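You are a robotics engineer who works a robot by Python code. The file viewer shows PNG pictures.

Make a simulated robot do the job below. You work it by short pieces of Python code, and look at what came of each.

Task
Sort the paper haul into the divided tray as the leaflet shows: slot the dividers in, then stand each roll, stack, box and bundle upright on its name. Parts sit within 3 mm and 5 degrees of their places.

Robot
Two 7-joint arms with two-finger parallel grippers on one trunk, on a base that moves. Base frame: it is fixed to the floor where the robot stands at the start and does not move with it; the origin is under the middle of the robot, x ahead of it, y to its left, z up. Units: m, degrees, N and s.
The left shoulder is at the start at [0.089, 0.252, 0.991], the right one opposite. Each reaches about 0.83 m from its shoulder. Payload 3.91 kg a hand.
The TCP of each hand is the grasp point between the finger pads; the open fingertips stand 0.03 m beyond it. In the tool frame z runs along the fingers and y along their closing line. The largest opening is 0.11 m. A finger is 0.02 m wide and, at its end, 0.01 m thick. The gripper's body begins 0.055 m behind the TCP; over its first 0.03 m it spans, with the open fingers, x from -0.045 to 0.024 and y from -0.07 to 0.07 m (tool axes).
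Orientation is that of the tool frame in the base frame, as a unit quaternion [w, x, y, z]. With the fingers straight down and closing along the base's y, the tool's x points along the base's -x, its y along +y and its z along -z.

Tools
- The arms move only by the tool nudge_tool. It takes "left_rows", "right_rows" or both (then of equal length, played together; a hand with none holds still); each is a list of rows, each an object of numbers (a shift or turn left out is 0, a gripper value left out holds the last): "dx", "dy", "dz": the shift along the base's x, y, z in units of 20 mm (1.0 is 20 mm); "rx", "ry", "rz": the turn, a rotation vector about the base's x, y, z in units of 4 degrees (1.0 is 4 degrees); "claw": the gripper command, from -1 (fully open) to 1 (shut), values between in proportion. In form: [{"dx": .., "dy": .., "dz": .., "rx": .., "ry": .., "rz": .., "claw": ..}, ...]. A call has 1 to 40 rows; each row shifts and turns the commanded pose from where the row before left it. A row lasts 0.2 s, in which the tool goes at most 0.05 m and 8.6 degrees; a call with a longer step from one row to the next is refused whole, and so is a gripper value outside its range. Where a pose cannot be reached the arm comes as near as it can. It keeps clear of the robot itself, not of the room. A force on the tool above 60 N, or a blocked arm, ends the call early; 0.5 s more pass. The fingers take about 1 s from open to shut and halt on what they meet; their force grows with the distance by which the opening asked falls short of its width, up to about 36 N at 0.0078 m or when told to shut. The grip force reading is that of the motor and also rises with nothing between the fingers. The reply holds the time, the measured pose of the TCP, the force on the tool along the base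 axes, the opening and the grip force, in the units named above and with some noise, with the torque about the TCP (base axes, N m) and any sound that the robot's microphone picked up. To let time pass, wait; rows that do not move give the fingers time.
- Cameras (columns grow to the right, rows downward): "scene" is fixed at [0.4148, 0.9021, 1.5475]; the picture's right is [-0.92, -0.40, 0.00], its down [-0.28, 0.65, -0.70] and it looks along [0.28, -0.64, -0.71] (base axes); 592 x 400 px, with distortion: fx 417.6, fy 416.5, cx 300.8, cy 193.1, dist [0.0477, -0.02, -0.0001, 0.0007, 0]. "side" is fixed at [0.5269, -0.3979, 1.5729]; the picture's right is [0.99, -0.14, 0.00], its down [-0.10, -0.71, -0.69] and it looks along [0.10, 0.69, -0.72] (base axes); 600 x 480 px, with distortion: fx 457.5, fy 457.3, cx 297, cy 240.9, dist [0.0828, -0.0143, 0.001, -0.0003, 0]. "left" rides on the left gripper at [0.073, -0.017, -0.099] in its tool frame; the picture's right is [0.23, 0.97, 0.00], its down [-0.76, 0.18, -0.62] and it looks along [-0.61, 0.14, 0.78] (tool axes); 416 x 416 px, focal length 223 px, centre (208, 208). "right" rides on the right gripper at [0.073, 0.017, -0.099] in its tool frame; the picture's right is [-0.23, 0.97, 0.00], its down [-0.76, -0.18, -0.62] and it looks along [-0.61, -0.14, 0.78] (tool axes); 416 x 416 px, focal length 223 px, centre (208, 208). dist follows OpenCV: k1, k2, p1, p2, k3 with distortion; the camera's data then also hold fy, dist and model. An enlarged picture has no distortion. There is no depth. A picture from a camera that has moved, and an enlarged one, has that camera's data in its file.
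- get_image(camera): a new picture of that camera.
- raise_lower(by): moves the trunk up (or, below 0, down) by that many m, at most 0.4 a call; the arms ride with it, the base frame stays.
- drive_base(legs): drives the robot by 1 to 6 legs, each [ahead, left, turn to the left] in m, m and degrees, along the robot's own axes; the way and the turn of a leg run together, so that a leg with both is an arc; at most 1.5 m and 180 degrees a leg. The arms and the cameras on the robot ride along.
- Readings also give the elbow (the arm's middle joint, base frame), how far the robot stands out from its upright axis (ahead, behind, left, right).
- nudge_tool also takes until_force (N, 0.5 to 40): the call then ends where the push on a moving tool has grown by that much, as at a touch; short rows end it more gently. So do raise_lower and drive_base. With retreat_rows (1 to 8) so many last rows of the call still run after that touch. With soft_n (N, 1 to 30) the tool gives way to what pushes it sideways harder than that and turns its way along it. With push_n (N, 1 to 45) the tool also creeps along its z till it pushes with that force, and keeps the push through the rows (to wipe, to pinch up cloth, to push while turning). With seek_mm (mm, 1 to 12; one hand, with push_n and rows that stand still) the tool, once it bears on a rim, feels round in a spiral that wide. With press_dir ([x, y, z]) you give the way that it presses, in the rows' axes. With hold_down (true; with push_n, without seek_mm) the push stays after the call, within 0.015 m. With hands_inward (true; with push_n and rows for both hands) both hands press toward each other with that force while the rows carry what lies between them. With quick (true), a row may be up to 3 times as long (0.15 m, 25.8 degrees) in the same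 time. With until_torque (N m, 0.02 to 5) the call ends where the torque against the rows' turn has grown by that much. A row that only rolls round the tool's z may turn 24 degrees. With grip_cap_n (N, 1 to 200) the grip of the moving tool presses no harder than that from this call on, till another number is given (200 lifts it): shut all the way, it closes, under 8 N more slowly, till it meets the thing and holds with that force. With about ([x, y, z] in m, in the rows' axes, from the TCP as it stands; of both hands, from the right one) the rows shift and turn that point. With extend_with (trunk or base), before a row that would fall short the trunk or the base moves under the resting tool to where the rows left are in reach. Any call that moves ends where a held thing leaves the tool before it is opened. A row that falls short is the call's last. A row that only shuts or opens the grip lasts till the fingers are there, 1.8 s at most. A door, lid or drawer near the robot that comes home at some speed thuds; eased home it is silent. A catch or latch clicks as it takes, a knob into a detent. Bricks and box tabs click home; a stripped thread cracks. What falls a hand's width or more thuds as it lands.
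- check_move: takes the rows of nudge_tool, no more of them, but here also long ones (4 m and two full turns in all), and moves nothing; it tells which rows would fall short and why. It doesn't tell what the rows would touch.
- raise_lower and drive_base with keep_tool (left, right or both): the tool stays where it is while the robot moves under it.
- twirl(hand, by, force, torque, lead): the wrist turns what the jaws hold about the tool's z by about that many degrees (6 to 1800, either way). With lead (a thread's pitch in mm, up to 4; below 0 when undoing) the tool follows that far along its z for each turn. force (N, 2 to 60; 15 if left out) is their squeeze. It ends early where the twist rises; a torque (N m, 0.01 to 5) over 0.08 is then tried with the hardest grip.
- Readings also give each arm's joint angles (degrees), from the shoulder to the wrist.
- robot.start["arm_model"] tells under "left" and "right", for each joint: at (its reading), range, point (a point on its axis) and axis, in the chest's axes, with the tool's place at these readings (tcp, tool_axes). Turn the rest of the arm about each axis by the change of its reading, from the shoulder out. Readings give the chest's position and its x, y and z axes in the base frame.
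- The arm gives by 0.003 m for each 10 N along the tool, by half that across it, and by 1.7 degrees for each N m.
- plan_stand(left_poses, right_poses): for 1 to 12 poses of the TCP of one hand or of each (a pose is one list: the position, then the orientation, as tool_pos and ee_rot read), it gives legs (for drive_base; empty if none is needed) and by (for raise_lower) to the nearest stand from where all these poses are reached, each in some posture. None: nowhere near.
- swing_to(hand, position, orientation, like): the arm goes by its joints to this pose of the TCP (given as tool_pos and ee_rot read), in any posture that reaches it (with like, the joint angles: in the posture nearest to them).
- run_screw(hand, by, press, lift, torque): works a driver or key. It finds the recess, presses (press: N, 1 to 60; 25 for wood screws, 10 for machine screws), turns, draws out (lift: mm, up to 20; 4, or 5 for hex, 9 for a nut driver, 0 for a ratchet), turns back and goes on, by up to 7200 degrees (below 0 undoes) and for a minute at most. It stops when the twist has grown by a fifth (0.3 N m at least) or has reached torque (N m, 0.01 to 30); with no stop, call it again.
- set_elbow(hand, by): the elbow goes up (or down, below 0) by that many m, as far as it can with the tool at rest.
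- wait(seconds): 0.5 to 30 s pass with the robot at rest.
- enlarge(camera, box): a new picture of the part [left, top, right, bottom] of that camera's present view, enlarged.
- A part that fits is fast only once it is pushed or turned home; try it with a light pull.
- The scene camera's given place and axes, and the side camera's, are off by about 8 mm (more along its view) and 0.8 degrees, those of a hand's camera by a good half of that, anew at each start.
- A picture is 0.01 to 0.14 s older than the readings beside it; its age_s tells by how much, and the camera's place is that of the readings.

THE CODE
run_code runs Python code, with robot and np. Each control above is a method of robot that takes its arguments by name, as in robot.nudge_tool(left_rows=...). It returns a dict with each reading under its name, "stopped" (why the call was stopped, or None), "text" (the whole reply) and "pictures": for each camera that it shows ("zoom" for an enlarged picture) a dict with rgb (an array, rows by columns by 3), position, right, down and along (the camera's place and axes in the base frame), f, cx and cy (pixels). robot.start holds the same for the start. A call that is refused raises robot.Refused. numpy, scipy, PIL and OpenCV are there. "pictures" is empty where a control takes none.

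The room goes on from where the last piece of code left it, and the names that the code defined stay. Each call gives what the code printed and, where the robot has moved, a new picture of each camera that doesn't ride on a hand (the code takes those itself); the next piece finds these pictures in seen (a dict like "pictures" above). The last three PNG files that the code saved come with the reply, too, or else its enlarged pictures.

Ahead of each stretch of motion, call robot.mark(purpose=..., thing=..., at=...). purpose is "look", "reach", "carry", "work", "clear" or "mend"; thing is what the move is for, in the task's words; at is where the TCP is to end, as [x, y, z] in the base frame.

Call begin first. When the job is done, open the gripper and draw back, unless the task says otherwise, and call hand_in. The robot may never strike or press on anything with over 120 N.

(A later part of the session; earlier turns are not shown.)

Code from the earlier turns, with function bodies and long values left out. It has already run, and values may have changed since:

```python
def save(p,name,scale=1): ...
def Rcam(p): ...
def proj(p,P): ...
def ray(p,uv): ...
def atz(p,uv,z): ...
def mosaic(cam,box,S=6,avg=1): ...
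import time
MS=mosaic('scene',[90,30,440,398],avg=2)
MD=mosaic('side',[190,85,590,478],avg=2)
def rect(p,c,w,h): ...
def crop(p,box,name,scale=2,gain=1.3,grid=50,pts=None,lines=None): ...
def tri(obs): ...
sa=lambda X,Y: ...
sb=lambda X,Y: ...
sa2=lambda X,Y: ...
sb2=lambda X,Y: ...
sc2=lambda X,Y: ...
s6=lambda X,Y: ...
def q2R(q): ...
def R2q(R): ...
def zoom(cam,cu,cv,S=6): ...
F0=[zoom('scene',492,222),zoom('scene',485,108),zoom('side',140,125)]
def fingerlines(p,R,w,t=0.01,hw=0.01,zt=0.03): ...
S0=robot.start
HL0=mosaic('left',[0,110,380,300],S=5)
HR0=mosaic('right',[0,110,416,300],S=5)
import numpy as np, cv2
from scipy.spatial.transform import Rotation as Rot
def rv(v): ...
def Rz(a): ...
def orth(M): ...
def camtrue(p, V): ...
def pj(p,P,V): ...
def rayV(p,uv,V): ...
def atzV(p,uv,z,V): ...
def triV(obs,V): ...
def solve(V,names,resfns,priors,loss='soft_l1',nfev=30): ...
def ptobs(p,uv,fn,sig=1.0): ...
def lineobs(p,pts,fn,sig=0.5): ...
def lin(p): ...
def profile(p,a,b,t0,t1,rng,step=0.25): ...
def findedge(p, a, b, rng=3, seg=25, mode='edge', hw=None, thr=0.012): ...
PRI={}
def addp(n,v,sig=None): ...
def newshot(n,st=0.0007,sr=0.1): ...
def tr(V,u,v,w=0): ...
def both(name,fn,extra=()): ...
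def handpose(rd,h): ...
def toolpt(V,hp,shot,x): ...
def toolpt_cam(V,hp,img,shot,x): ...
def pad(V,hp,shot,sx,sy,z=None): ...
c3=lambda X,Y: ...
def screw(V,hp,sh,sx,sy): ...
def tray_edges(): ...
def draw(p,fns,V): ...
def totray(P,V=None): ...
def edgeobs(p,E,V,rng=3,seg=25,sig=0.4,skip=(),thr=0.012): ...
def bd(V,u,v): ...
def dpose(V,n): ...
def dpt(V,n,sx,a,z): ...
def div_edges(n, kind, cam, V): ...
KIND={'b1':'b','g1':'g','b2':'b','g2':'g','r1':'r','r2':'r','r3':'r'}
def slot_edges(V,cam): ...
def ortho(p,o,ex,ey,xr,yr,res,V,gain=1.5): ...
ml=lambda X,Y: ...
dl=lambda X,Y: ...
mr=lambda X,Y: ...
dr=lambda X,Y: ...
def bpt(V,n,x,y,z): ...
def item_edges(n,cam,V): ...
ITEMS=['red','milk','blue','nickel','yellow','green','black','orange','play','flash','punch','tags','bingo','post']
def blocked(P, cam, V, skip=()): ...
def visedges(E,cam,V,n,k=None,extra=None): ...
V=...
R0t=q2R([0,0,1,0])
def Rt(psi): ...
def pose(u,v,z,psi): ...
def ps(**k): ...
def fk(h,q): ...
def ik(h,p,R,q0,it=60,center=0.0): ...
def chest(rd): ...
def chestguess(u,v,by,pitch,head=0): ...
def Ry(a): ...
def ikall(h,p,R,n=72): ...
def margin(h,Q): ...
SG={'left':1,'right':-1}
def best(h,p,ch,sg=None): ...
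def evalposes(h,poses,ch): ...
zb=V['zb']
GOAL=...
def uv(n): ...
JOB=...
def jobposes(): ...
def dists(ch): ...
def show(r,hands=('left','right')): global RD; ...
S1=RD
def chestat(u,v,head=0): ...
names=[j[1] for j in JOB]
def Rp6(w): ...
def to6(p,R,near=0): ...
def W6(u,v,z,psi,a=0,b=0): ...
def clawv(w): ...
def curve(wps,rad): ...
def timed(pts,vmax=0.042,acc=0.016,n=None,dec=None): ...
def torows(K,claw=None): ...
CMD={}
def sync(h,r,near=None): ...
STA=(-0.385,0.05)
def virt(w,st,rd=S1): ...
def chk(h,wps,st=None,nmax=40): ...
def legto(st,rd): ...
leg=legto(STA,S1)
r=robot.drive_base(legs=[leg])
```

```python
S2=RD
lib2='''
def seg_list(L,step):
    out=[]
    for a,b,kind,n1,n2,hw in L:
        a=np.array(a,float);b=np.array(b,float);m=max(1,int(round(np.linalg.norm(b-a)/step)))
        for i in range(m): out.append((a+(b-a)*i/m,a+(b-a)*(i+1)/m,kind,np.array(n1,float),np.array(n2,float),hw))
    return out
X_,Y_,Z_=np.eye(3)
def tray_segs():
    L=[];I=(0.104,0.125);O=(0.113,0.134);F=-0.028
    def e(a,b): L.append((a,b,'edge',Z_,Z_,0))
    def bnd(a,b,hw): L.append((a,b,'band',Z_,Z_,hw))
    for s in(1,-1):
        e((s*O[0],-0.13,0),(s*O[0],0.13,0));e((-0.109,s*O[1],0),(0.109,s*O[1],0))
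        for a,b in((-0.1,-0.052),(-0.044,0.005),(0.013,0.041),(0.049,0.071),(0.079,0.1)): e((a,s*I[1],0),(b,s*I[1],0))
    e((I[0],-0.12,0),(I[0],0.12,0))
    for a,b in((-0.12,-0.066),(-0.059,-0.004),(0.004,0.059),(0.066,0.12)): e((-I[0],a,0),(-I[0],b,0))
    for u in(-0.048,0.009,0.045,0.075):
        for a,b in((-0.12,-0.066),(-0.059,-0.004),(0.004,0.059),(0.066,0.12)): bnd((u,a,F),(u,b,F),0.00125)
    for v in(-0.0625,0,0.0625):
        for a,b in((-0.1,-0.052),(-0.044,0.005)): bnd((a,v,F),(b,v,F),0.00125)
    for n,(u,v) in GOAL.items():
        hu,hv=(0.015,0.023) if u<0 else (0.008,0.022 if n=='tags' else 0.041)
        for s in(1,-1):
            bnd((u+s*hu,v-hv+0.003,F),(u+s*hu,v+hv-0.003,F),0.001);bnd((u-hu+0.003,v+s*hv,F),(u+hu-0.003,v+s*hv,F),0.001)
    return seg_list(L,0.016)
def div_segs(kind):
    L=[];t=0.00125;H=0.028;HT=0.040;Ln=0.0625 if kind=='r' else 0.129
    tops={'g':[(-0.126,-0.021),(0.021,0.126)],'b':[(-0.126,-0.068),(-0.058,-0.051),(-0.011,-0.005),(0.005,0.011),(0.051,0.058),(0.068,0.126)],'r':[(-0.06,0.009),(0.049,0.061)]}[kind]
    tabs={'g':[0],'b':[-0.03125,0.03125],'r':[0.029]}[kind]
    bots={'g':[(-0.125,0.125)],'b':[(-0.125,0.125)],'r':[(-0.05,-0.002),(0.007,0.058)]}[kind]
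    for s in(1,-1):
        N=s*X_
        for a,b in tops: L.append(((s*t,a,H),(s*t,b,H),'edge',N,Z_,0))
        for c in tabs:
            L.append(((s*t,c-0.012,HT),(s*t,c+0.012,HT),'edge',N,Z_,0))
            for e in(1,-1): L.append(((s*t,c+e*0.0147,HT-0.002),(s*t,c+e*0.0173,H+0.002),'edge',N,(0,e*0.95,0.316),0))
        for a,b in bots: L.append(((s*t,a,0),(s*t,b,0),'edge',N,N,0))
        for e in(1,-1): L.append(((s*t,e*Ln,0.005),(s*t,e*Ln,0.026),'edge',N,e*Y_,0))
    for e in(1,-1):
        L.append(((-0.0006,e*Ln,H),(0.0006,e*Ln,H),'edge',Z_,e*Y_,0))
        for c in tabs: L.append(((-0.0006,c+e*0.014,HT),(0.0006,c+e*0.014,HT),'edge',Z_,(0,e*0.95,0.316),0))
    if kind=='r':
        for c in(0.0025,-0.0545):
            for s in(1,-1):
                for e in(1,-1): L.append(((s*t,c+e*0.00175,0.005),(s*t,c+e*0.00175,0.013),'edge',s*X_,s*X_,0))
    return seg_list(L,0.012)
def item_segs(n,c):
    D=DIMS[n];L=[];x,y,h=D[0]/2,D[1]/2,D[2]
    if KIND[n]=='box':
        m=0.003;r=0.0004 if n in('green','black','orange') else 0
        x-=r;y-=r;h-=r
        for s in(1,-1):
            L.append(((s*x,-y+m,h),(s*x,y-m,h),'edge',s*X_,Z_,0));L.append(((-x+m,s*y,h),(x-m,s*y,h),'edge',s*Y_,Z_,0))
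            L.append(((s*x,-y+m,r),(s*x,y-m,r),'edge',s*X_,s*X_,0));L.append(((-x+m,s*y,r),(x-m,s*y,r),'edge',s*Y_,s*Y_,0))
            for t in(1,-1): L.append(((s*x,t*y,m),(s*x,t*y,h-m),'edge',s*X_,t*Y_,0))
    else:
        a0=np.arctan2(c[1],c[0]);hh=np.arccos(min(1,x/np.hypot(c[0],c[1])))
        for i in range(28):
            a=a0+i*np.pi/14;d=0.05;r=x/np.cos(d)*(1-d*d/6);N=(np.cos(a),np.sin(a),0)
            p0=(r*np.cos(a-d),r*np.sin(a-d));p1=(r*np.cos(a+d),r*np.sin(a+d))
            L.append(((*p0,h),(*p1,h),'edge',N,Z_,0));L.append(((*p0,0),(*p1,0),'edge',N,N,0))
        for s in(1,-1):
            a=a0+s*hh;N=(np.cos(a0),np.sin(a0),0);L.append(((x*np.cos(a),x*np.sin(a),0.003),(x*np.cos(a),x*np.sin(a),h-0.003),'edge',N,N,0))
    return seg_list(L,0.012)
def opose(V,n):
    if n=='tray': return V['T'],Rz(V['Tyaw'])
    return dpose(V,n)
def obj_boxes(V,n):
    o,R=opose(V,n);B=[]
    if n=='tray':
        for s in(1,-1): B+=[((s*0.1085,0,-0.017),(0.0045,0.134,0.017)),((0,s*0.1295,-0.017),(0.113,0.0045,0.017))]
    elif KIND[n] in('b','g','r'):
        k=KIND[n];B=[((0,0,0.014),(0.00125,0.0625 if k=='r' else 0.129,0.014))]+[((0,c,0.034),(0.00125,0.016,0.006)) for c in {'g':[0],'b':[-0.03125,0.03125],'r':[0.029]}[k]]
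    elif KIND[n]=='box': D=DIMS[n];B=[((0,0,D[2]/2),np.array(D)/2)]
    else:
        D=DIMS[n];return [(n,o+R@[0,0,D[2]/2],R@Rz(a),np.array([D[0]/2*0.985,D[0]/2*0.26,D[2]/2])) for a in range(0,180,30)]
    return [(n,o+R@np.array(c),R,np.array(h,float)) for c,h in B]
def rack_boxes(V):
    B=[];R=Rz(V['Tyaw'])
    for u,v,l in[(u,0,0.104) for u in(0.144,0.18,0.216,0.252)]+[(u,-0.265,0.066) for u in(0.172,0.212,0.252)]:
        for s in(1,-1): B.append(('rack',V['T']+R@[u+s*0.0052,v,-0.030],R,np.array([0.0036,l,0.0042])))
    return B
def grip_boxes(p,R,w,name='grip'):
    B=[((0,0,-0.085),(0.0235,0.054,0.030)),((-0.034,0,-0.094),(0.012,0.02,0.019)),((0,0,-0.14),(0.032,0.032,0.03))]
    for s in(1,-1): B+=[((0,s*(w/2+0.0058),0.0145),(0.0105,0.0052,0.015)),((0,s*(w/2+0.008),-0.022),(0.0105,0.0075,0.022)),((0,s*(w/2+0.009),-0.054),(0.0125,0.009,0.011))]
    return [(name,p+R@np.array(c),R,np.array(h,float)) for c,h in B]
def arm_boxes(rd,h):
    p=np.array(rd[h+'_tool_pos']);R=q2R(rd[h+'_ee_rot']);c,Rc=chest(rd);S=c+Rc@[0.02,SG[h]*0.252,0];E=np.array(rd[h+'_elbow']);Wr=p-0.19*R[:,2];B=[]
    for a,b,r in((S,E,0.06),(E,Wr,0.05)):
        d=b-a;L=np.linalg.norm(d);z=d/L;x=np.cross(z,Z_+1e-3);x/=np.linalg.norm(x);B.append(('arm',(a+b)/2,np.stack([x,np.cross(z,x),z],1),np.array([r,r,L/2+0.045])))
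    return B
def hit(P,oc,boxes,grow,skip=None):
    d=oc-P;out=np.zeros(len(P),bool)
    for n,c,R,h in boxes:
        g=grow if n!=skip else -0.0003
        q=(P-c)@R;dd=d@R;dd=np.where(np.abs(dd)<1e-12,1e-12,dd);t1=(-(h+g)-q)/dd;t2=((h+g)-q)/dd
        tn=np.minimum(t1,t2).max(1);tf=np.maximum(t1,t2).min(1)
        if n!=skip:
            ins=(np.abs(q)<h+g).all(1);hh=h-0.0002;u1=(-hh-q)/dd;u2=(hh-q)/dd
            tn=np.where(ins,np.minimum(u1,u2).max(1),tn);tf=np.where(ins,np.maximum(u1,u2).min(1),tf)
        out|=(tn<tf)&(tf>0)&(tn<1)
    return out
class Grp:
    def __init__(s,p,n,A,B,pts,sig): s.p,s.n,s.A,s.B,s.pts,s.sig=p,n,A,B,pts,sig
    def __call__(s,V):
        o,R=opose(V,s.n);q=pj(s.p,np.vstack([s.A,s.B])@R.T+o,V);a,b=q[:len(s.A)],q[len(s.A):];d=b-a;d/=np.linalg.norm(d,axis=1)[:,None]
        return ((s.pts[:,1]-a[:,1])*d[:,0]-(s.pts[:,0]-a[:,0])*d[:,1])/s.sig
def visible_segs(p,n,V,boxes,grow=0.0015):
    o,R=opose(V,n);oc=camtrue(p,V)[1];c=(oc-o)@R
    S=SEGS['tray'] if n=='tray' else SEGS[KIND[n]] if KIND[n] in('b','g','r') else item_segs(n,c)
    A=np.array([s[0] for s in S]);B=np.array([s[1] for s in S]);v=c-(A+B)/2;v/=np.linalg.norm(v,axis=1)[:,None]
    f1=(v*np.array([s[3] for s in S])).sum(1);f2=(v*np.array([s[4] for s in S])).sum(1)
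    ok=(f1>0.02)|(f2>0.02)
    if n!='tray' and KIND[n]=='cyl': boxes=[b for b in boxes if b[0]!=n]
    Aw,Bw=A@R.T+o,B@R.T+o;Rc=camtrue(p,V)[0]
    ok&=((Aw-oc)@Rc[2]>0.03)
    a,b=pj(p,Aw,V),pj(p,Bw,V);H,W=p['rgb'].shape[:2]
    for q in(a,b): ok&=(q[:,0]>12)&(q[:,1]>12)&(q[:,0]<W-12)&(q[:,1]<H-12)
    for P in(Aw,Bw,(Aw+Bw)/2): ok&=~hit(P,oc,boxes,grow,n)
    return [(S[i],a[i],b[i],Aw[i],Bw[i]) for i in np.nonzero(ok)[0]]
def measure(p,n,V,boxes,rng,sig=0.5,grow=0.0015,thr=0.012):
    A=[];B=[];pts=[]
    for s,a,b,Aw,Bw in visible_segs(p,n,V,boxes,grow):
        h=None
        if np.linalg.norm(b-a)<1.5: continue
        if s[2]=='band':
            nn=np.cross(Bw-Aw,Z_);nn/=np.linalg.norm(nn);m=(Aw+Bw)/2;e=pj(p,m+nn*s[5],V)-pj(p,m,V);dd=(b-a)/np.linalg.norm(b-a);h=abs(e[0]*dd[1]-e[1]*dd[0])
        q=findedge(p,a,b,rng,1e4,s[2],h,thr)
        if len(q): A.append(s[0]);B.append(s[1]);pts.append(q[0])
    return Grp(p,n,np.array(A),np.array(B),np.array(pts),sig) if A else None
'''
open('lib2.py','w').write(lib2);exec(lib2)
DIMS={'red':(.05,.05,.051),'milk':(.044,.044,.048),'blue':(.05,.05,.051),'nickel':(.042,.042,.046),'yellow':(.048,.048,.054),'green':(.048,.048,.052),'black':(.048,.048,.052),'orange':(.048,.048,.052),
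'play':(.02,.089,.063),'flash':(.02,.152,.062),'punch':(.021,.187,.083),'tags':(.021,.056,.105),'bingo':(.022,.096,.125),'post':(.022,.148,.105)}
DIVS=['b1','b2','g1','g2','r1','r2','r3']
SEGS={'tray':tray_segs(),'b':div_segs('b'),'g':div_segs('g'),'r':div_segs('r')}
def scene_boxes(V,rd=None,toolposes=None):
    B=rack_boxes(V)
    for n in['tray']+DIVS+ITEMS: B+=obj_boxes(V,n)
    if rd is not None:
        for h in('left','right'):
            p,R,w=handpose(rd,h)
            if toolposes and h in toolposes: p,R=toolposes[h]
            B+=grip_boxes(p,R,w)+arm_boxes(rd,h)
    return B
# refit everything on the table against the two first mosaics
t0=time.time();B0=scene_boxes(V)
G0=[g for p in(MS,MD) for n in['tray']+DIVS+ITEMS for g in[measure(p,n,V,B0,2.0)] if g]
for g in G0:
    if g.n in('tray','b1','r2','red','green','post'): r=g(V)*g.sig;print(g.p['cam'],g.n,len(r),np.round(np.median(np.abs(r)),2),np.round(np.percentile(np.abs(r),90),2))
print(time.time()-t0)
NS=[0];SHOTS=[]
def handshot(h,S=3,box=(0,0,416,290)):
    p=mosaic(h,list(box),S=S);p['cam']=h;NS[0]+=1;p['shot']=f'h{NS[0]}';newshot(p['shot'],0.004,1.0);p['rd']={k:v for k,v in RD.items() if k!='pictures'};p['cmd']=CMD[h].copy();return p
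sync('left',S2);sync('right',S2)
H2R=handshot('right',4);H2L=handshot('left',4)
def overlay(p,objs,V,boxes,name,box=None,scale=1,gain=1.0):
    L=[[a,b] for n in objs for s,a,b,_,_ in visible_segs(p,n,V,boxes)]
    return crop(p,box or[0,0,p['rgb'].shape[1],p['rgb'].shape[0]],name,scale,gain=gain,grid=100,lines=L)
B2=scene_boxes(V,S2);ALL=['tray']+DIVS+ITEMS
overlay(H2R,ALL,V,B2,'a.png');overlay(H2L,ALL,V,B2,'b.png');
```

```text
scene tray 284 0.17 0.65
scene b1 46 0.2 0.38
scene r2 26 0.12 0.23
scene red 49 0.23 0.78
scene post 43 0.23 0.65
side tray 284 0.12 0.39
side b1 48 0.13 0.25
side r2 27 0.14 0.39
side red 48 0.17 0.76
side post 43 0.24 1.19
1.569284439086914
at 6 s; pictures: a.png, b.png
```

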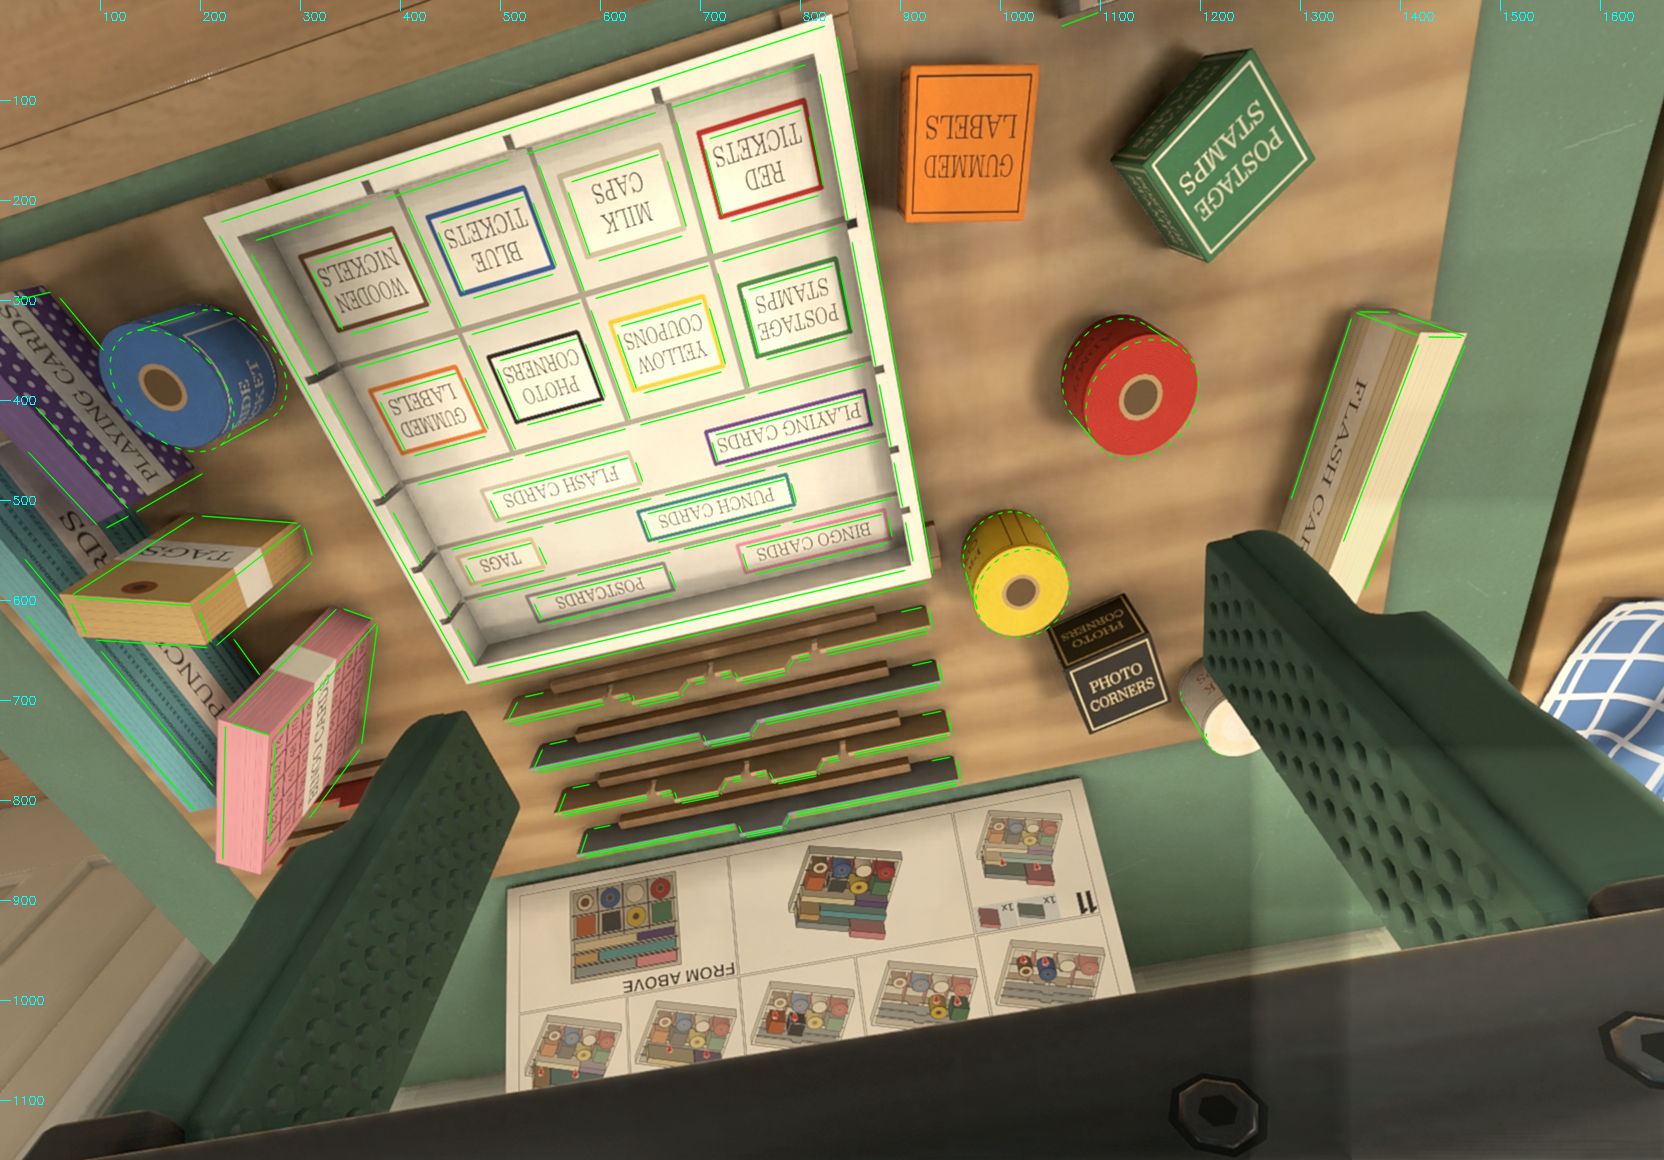

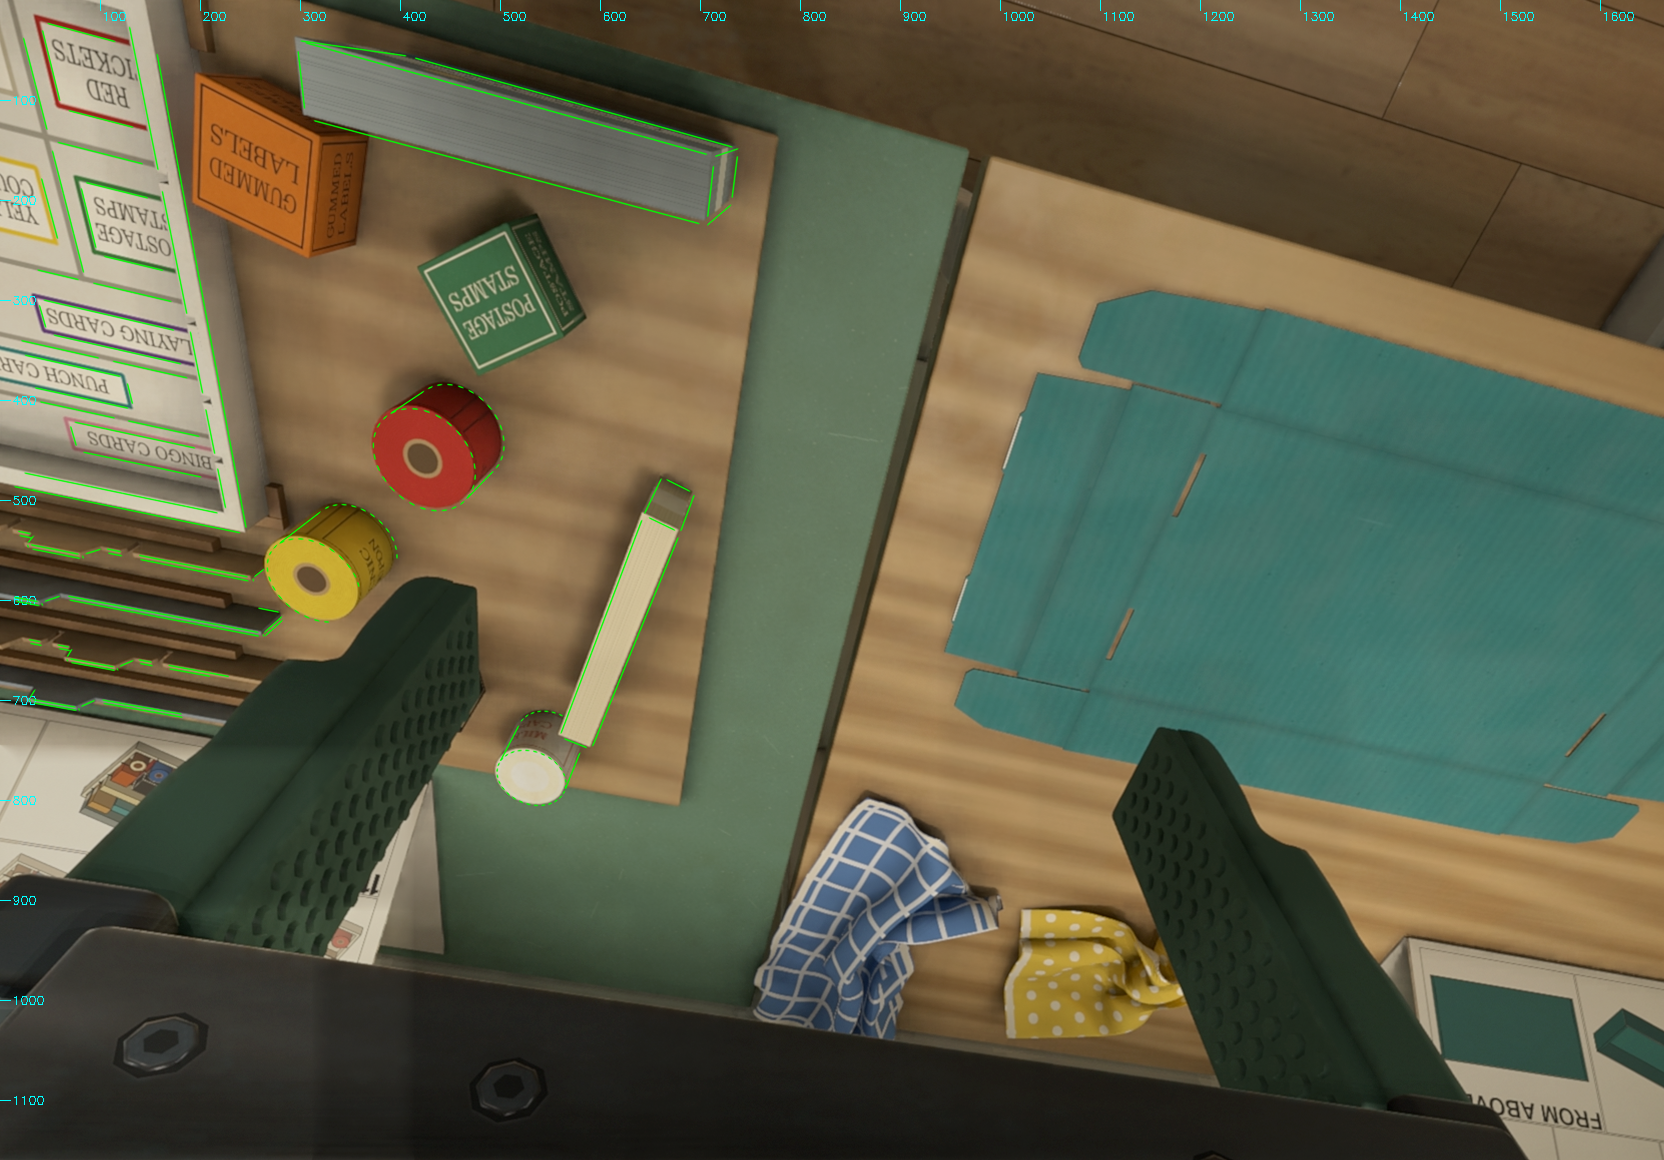

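```python
lib2=lib2.replace("r=0.0004 if","r=0.0002 if");exec(lib2)
def locate(p,objs,boxes_fn,rngs=(10,5,2.5,2),sig=0.5,extra=(),names=()):
    global V
    for rng in rngs:
        B=boxes_fn(V)
        G=[g for n in list(objs)+list(extra) for g in[measure(p,n,V,B,rng,sig=sig*max(1,rng/3))] if g]
        V,sd,c=solve(V,[p['shot']+'_t',p['shot']+'_r']+list(names),G,PRI,nfev=15)
    r=np.concatenate([g(V)*g.sig for g in G]);print(p['shot'],'n',len(r),'med',np.round(np.median(np.abs(r)),2),'p90',np.round(np.percentile(np.abs(r),90),2),'shift',np.round(V[p['shot']+'_t']*1000,2),np.round(np.degrees(V[p['shot']+'_r']),2),'sd',np.round(sd[p['shot']+'_t']*1000,2))
    p['true']=camtrue(p,V);p['sd']=(np.linalg.norm(sd[p['shot']+'_t']),np.linalg.norm(sd[p['shot']+'_r']));return G
for p,rd in((HL0,S0),(HR0,S0)):
    p['rd']=rd;PRI[p['shot']+'_t']=(np.zeros(3),np.array(0.004));PRI[p['shot']+'_r']=(np.zeros(3),np.radians(1.0))
for p in(H2R,H2L,HL0,HR0):
    locate(p,ALL,lambda V:scene_boxes(V,p['rd']));SHOTS.append(p)
    h=p['cam'];tp,tR,_=handpose(p['rd'],h);print('   nominal cam in tool',np.round((p['_o']-tp)@tR*1000,1),np.round(p['_R'][2]@tR,4))
```

```text
h1 n 854 med 0.22 p90 0.59 shift [ 1.5  -0.58 -1.85] [ 0.2  -0.12  0.1 ] sd [0.12 0.11 0.06]
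   nominal cam in tool [ 73.7  18.  -98.4] [-0.6043 -0.1414  0.7842]
h2 n 434 med 0.22 p90 0.54 shift [1.74 0.01 1.33] [ 0.16  0.09 -0.02] sd [0.12 0.18 0.16]
   nominal cam in tool [ 73.1 -17.  -98.9] [-0.6065  0.1385  0.7829]
s0L n 244 med 0.22 p90 0.49 shift [ 0.27 -0.17  0.6 ] [0.06 0.06 0.02] sd [0.12 0.15 0.12]
   nominal cam in tool [ 72.  -19.  -99.9] [-0.6057  0.143   0.7827]
s0R n 205 med 0.24 p90 1.06 shift [ 0.83 -2.23 -0.79] [0.41 0.   0.05] sd [0.14 0.2  0.16]
   nominal cam in tool [ 72.1  17.  -97.5] [-0.6055 -0.1409  0.7832]
at 6 s; pictures: none, as the robot has not moved
```

```python
NOMC={'left':(orth(np.array([[0.2276,0.9738,0],[-0.7621,0.1781,-0.6225],[-0.6062,0.1417,0.7826]])),np.array([0.073,-0.017,-0.099])),
      'right':(orth(np.array([[-0.2276,0.9738,0],[-0.7621,-0.1781,-0.6225],[-0.6062,-0.1417,0.7826]])),np.array([0.073,0.017,-0.099]))}
K={'Zt':np.zeros(3),'Zr':np.zeros(3),'nom':np.zeros(3),'fw':0.0098,'fz':0.029,'fy':0.0008,'scr':V['scr'].copy()}
KP={'Zt':(np.zeros(3),0.004),'Zr':(np.zeros(3),np.radians([0.05,0.05,0.3])),'nom':(np.zeros(3),0.0003),'fw':(0.01,0.001),'fz':(0.03,0.002),'fy':(0.0,0.001),'scr':(np.array([0.006,0.015,-0.045]),np.array([0.002,0.004,0.01]))}
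for h in('left','right'):
    K[h+'_t']=V[h+'_t'].copy();K[h+'_r']=V[h+'_r'].copy();KP[h+'_t']=(np.zeros(3),np.array([0.003,0.003,0.005]));KP[h+'_r']=(np.zeros(3),np.radians(0.4))
def mount(K,h):
    R,o=NOMC[h];o=o+K['nom']*[1,SG[h],1];return rv(K[h+'_r'])@R,o+R.T@K[h+'_t']
def toolvis(K,p):
    Rc,oc=p['true'];Rm,om=mount(K,p['cam']);R=Rc.T@Rm;return oc-R@om,R
def vis2base(K,p,R=None):
    Zr=rv(K['Zr']);q=V['T']+K['Zt']+Zr@(p-V['T']);return q if R is None else (q,Zr@R)
def base2vis(K,p,R=None):
    Zr=rv(K['Zr']).T;q=V['T']+Zr@(p-V['T']-K['Zt']);return q if R is None else (q,Zr@R)
def shotres(K,p):
    h=p['cam'];x,R=vis2base(K,*toolvis(K,p));tp,tR,_=handpose(p['rd'],h)
    R0_,o0=NOMC[h];o0=o0+K['nom']*[1,SG[h],1];R2=p['_R'].T@R0_;p2=p['_o']-R2@o0
    return np.r_[(x-tp)/0.0006,Rot.from_matrix(R@tR.T).as_rotvec()/np.radians(0.1),(x-p2)/0.0006,Rot.from_matrix(R@R2.T).as_rotvec()/np.radians(0.1)]
def pjtool(K,p,X):
    Rm,om=mount(K,p['cam']);q=(np.asarray(X,float)-om)@Rm.T
    return np.stack([p['f']*q[...,0]/q[...,2]+p['cx']-0.5,p['f']*q[...,1]/q[...,2]+p['cy']-0.5],-1)
def padK(K,w,sx,sy,z=None): return np.array([sx*K['fw'],sy*(w/2+K['fy']),K['fz'] if z is None else z])
KO=[]
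def padobs(img,w):
    O=[]
    for sy in(1,-1):
        for f in(lambda K,sy=sy:[padK(K,w,-1,sy,0.026),padK(K,w,-1,sy,-0.015)],lambda K,sy=sy:[padK(K,w,-0.8,sy),padK(K,w,0.8,sy)],lambda K,sy=sy:[padK(K,w,1,sy,0.026),padK(K,w,1,sy,-0.035)]):
            a,b=pjtool(K,img,f(K));O.append((f,a,b))
    return O
for img,pp in((HL0,{(1,-1):(597,184),(-1,-1):(599,321),(1,1):(1452,358),(-1,1):(1391,467)}),(HR0,{(1,-1):(583,337),(-1,-1):(651,459),(1,1):(1507,128),(-1,1):(1505,282)})):
    for (sx,sy),q in pp.items(): KO.append(lambda K,img=img,sx=sx,sy=sy,q=q:(pjtool(K,img,padK(K,0.11,sx,sy))-q)/2.0)
for img,sy,q in((HL0,-1,(405,645)),(HL0,1,(1527,808)),(HR0,-1,(487,839)),(HR0,1,(1752,636))):
    def g(K,img=img,sy=sy,q=q):
        a,b=pjtool(K,img,[padK(K,0.11,-1,sy),padK(K,0.11,-1,sy,-0.02)]);d=(b-a)/np.linalg.norm(b-a);return np.array([(np.array(q)-a)@[-d[1],d[0]]/3])
    KO.append(g)
def fixobs(img,sh,fn,q,sig): 
    def g(K):
        x,R=toolvis(K,sh);return (pj(img,x+R@fn(K),V)-q)/sig
    return g
KO+=[fixobs(F0[2],HL0,lambda K:padK(K,0.11,1,1),c3(498,876),1.5),fixobs(F0[2],HL0,lambda K:padK(K,0.11,-1,1),c3(680,862),1.5)]
for img,sh,sx,sy,q in((F0[0],HL0,-1,1,(681,219)),(F0[0],HL0,1,1,(838,262)),(F0[1],HR0,-1,1,(643,328)),(F0[1],HR0,1,1,(752,350)),(F0[2],HL0,1,-1,(203,895)),(F0[2],HL0,-1,-1,(324,885))):
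    KO.append(fixobs(img,sh,lambda K,sx=sx,sy=sy:np.array([sx*K['scr'][0],sy*(0.055+K['scr'][1]),K['scr'][2]]),c3(*q),1.5))
def calib(verbose=True):
    global K
    K,sd,c=solve(K,list(K),KO+[lambda K,p=p:shotres(K,p) for p in SHOTS],KP)
    print('cost',round(c,1))
    if verbose:
        for k in K: print(k,np.round(np.array(K[k])*(57.3 if k.endswith('r') and k!='scr' else 1000),2),np.round(np.array(sd[k])*(57.3 if k.endswith('r') and k!='scr' else 1000),2))
        for p in SHOTS[-6:]: r=shotres(K,p);print(p['cam'],np.round(r[[0,1,2,6,7,8]]*0.6,1),np.round(r[[3,4,5,9,10,11]]*0.1,2))
calib()
```

```text
cost 28.1
Zt [-0.32 -0.39 -0.42] [0.39 0.34 1.51]
Zr [ 0.01 -0.01 -0.04] [0.04 0.04 0.05]
nom [-0.04 -0.39  0.13] [0.25 0.22 0.25]
fw 9.74 0.09
fz 29.0 1.49
fy 0.86 0.16
scr [  5.56  16.1  -49.18] [0.15 0.94 1.67]
left_t [ 1.96 -1.06 -2.15] [0.3  0.96 1.2 ]
left_r [ 0.1   0.18 -0.36] [0.06 0.06 0.05]
right_t [-1.17  0.84  9.92] [0.28 0.96 1.22]
right_r [ 0.13 -0.36 -0.6 ] [0.07 0.07 0.06]
right [-0.4  0.7 -0.7  0.6  0.2 -0.1] [-0.07 -0.01 -0.02 -0.11 -0.15  0.02]
left [0.4 0.6 0.3 0.5 0.6 0.3] [-0.04  0.   -0.17  0.07  0.01 -0.02]
left [-0.1 -0.9  0.5 -1.   0.6 -0.5] [-0.    0.    0.11 -0.03 -0.02  0.02]
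right [ 0.3 -1.3 -0.7 -0.4 -1.   0.7] [ 0.1   0.06  0.05  0.1   0.   -0.02]
at 6 s; pictures: none, as the robot has not moved
```

```python
def W6(u,v,z,psi,a=0,b=0):
    P=tr(V,u,v);p,R=vis2base(K,np.array([P[0],P[1],z]),Rp6([0,0,0,psi+V['Tyaw'],a,b]));return to6(p,R,psi+V['Tyaw'])
CLW={'left':0.11,'right':0.11}
ERR={'left':[],'right':[]}
def plan(h,wps,rad=0.03,vmax=0.042,acc=0.016,n=None,dec=None): return timed(curve([CMD[h]]+list(wps),rad),vmax,acc,n,dec)
def go(moves,check=True,**kw):
    # moves: {hand: dict(wps, rad, vmax, claw=(width,f0,f1), pre=rows, post=rows)}
    rows={};ends={}
    for h,m in moves.items():
        Kk=plan(h,m['wps'],m.get('rad',0.03),m.get('vmax',0.042),m.get('acc',0.016),m.get('n'),m.get('dec'))
        cl=m.get('claw');rows[h]=list(m.get('pre',[]))+torows(Kk,None if cl is None else (m.get('w0',CLW[h]),*cl))+list(m.get('post',[]));ends[h]=Kk[-1]
    N=max(len(r) for r in rows.values());assert N<=40,N
    for h in rows: rows[h]+=[{'dx':0.0}]*(N-len(rows[h]))
    a={h+'_rows':r for h,r in rows.items()}
    if check:
        c=robot.check_move(**a)
        if 'every row is in reach' not in c['text']: print('CHECK',c['text']);raise RuntimeError('not in reach')
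    r=robot.nudge_tool(**a,**kw)
    for h in rows:
        CMD[h]=ends[h]
        for row in rows[h]:
            if 'claw' in row: CLW[h]=(1-row['claw'])*0.055
    print(N,'rows');show(r,list(rows))
    for h in rows:
        e=to6(np.array(r[h+'_tool_pos']),q2R(r[h+'_ee_rot']),CMD[h][3])-CMD[h];print('   read-cmd',np.round(e[:3]*1000,1),np.round(e[3:],2));ERR[h].append(e)
    return r
def mark(purpose,thing,w): robot.mark(purpose=purpose,thing=thing,at=[float(x) for x in w[:3]])
for p in(H2R,H2L):
    x,R=vis2base(K,*toolvis(K,p));CMD[p['cam']]=to6(x,R)
g=W6(0.144,0,zb+0.08,90);mark('reach','brown divider',g)
r=go({'right':dict(wps=[W6(0.144,0,zb+0.16,90),g],rad=(0.07,),claw=(0.016,0.1,0.8)),'left':dict(wps=[W6(-0.11,0.63,1.0,70)],vmax=0.032)})
```

```text
16 rows
t 9.4 stopped None
right uvh [143.6   0.7  44.7] ypr [89.87  0.08 -0.08] F [0.4, 0.6, -0.8] T [0.02, 0.04, -0.02] w 0.0156 g 0.1 q [112  17 -93  86  86 -85 -21] el [ 0.01 -0.27  0.26]
left uvh [-108.9  632.   154.9] ypr [69.97  0.18 -0.14] F [0.1, 0.4, -0.6] T [0.03, 0.04, 0.02] w 0.1099 g 0.1 q [  70  122  -54  115  -72   75 -112] el [-0.41  0.6   0.41]
["left joints allow a turn about the tool's z of: [60.0, -310.0]", "right joints allow a turn about the tool's z of: [190.0, -150.0]"]
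   read-cmd [-0.2  1.2 -0.8] [-0.09  0.09 -0.07]
   read-cmd [0.8 2.4 1.4] [ 0.01  0.19 -0.13]
at 9 s; pictures: scene, side
```

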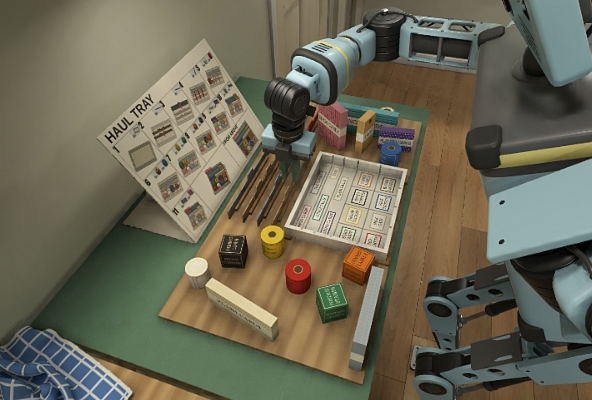

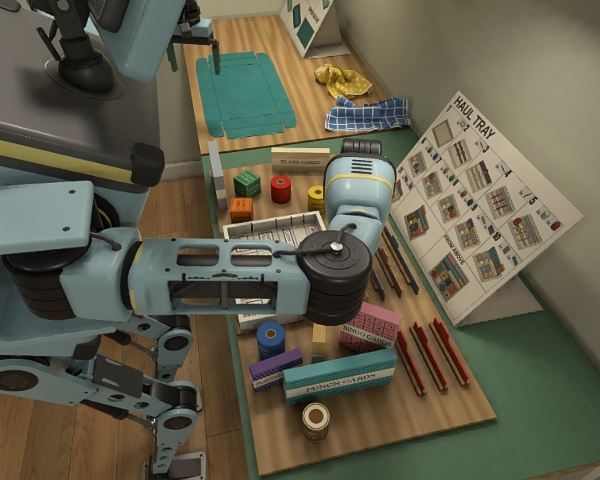

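```python
def syncV():
    # express the calibrated mounts as the corrections used by camtrue
    for h in('left','right'):
        Rm,om=mount(K,h);R0_,o0=NOMC[h];V[h+'_r']=K[h+'_r'].copy();V[h+'_t']=K[h+'_t'].copy()
syncV()
def look(h,S=3,objs=None,box=(0,0,416,290),extra=(),names=(),rngs=(14,6,2.5,2),add=True):
    p=handshot(h,S,box)
    def bx(V):
        p['true']=camtrue(p,V);return scene_boxes(V,p['rd'],{h:toolvis(K,p)})
    G=locate(p,objs or ALL,bx,rngs=rngs,extra=extra,names=names);p['bx']=bx;p['G']=G
    if add: SHOTS.append(p)
    x,R=toolvis(K,p);print('tool by camera: uvh',np.round(totray(x)*1000,2),'ypr',np.round(to6(x,R,CMD[h][3])[3:]-[V['Tyaw'],0,0],2))
    return p
P3=look('right')
def campix(cam,P):
    M=MS if cam=='scene' else MD;q=pj(M,P,V);f0,cx0,cy0={'scene':(417.6,300.8,193.1),'side':(457.5,297,240.9)}[cam]
    x=(q-[M['cx'],M['cy']])/M['f'];r2=x@x;k1,k2={'scene':(0.0477,-0.02),'side':(0.0828,-0.0143)}[cam]
    return x*(1+k1*r2+k2*r2*r2)*f0+[cx0,cy0]
def zoomat(cam,P): return zoom(cam,*campix(cam,P))
def tooledges(x,R,w):
    L=[]
    for sy in(1,-1):
        for yy in(K['fy'],0.0105):
            L.append(np.array([[-K['fw'],sy*(w/2+yy),0.002],[-K['fw'],sy*(w/2+yy),K['fz']],[K['fw'],sy*(w/2+yy),K['fz']],[K['fw'],sy*(w/2+yy),0.002]])@R.T+x)
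    return L
x,R=toolvis(K,P3);Z3=zoomat('scene',x)
L=[[a,b] for n in ALL for s,a,b,_,_ in visible_segs(P3,n,V,P3['bx'](V))]+[pj(P3,l,V) for l in tooledges(x,R,RD['right_width'])]
crop(P3,[0,0,1248,870],'a.png',1.4,gain=1,grid=100,lines=L)
crop(Z3,[150,50,450,350],'b.png',4,gain=1.8,lines=[pj(Z3,l,V) for l in tooledges(x,R,RD['right_width'])]);
```

```text
h3 n 162 med 0.26 p90 0.62 shift [-0.65 -0.65  0.26] [ 0.04 -0.06  0.02] sd [0.05 0.07 0.04]
tool by camera: uvh [145.57   1.3   45.12] ypr [89.91 -0.   -0.09]
at 9 s; pictures: a.png, b.png
```

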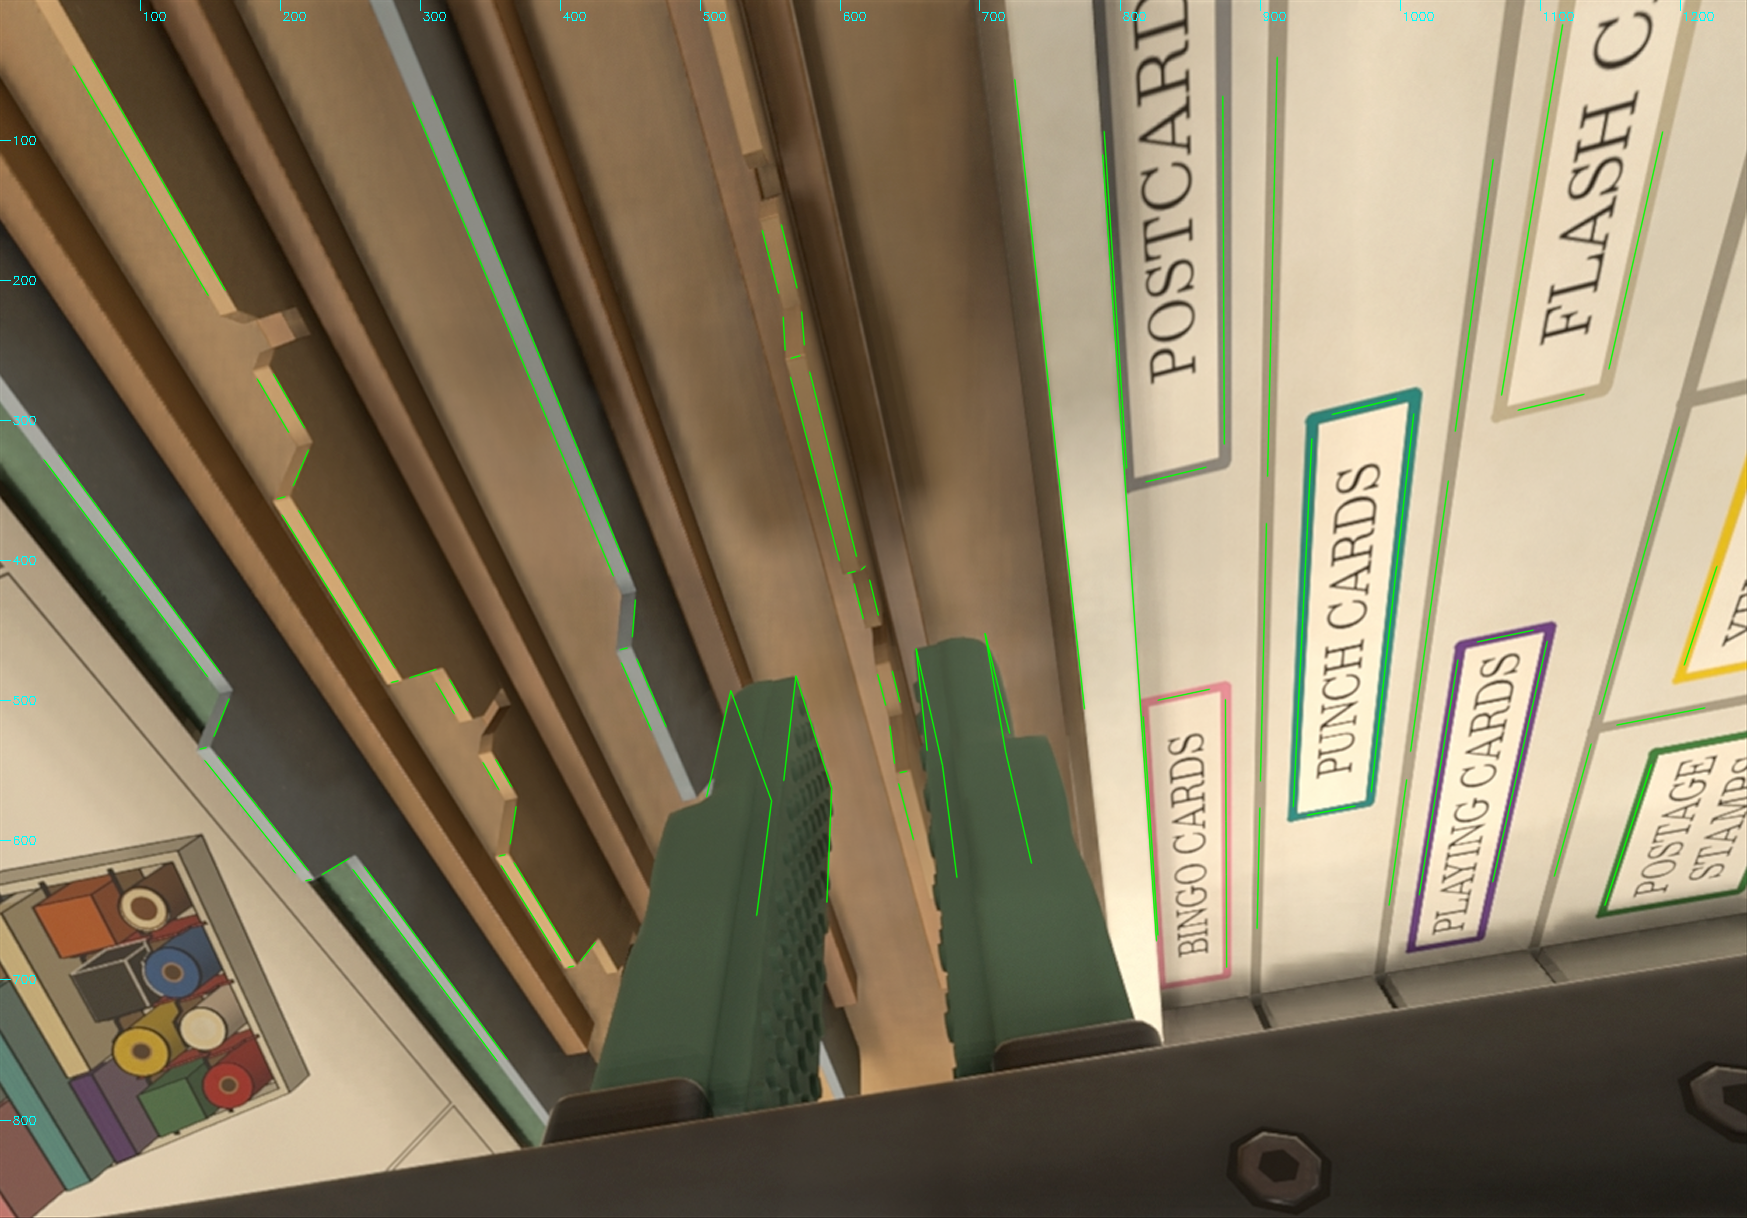

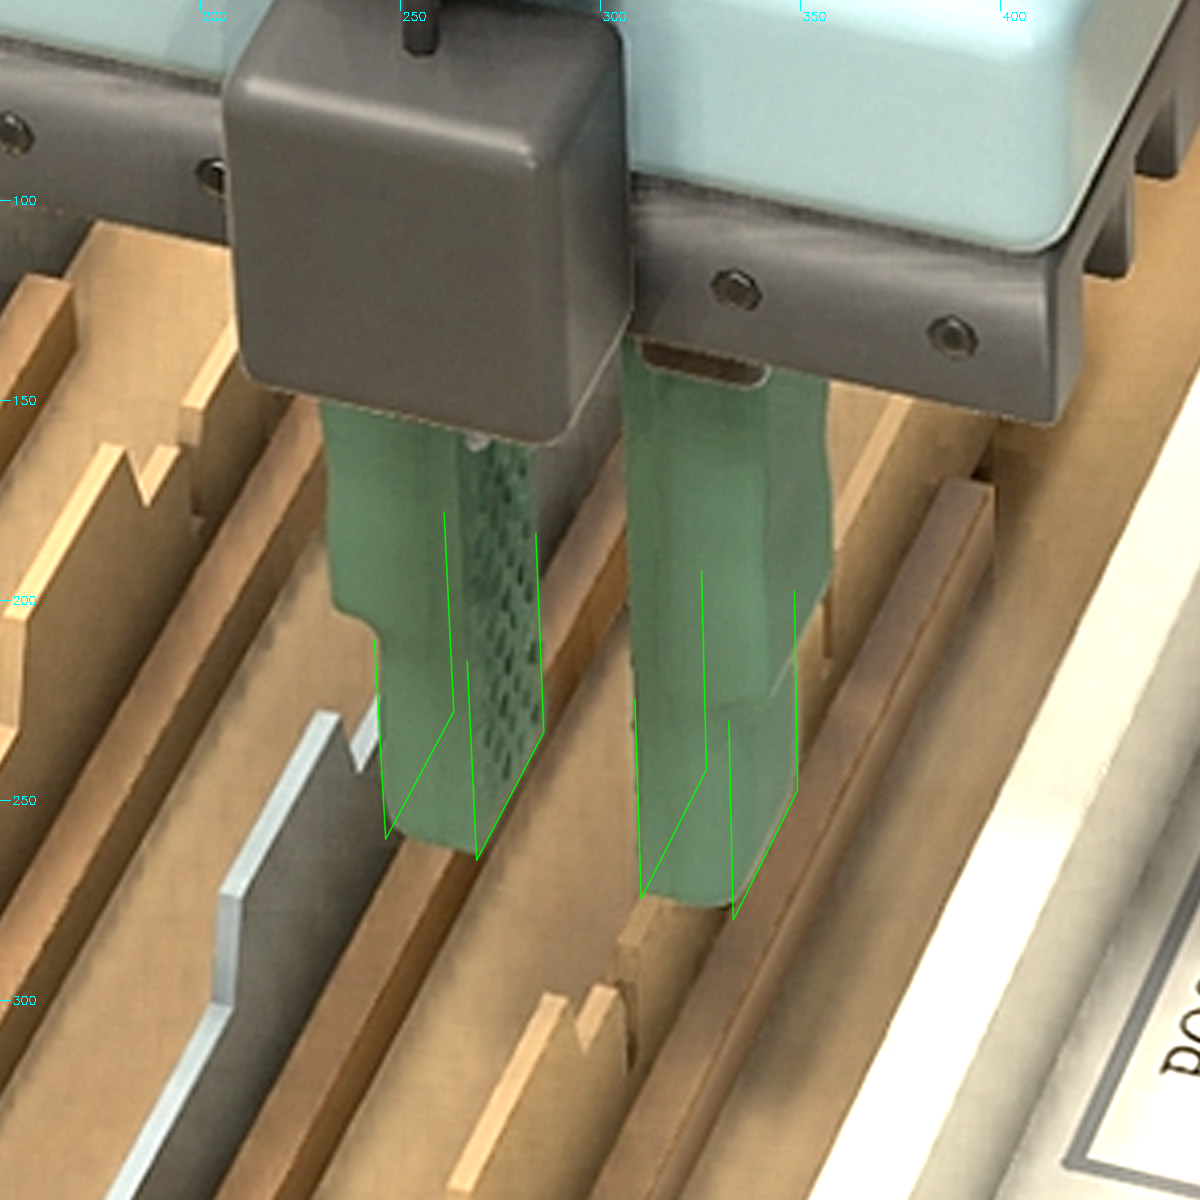

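```python
calib(False);syncV()
def setcmd(p):
    h=p['cam'];x,R=vis2base(K,*toolvis(K,p));new=to6(x,R,CMD[h][3]);print('cmd shift',np.round((new-CMD[h])*[1000,1000,1000,1,1,1],2));CMD[h]=new
setcmd(P3)
g=W6(0.144,0,zb+0.043,90);mark('reach','brown divider',g)
r=go({'right':dict(wps=[g],vmax=0.015,acc=0.008,post=[{'claw':1.0}])})
```

```text
cost 33.3
cmd shift [ 1.31  1.53 -0.8  -0.09  0.04 -0.08]
6 rows
t 11.3 stopped None
right uvh [143.3  -1.8   9.2] ypr [89.87  0.08 -0.08] F [-0.4, 1.0, -0.1] T [-0.02, 0.02, 0.0] w 0.0014 g 35.0 q [110  17 -96  86  84 -82 -21] el [ 0.01 -0.27  0.24]
["right joints allow a turn about the tool's z of: [190.0, -150.0]"]
   read-cmd [-0.1 -1.4  0.7] [-0.1   0.08 -0.08]
at 11 s; pictures: scene, side
```

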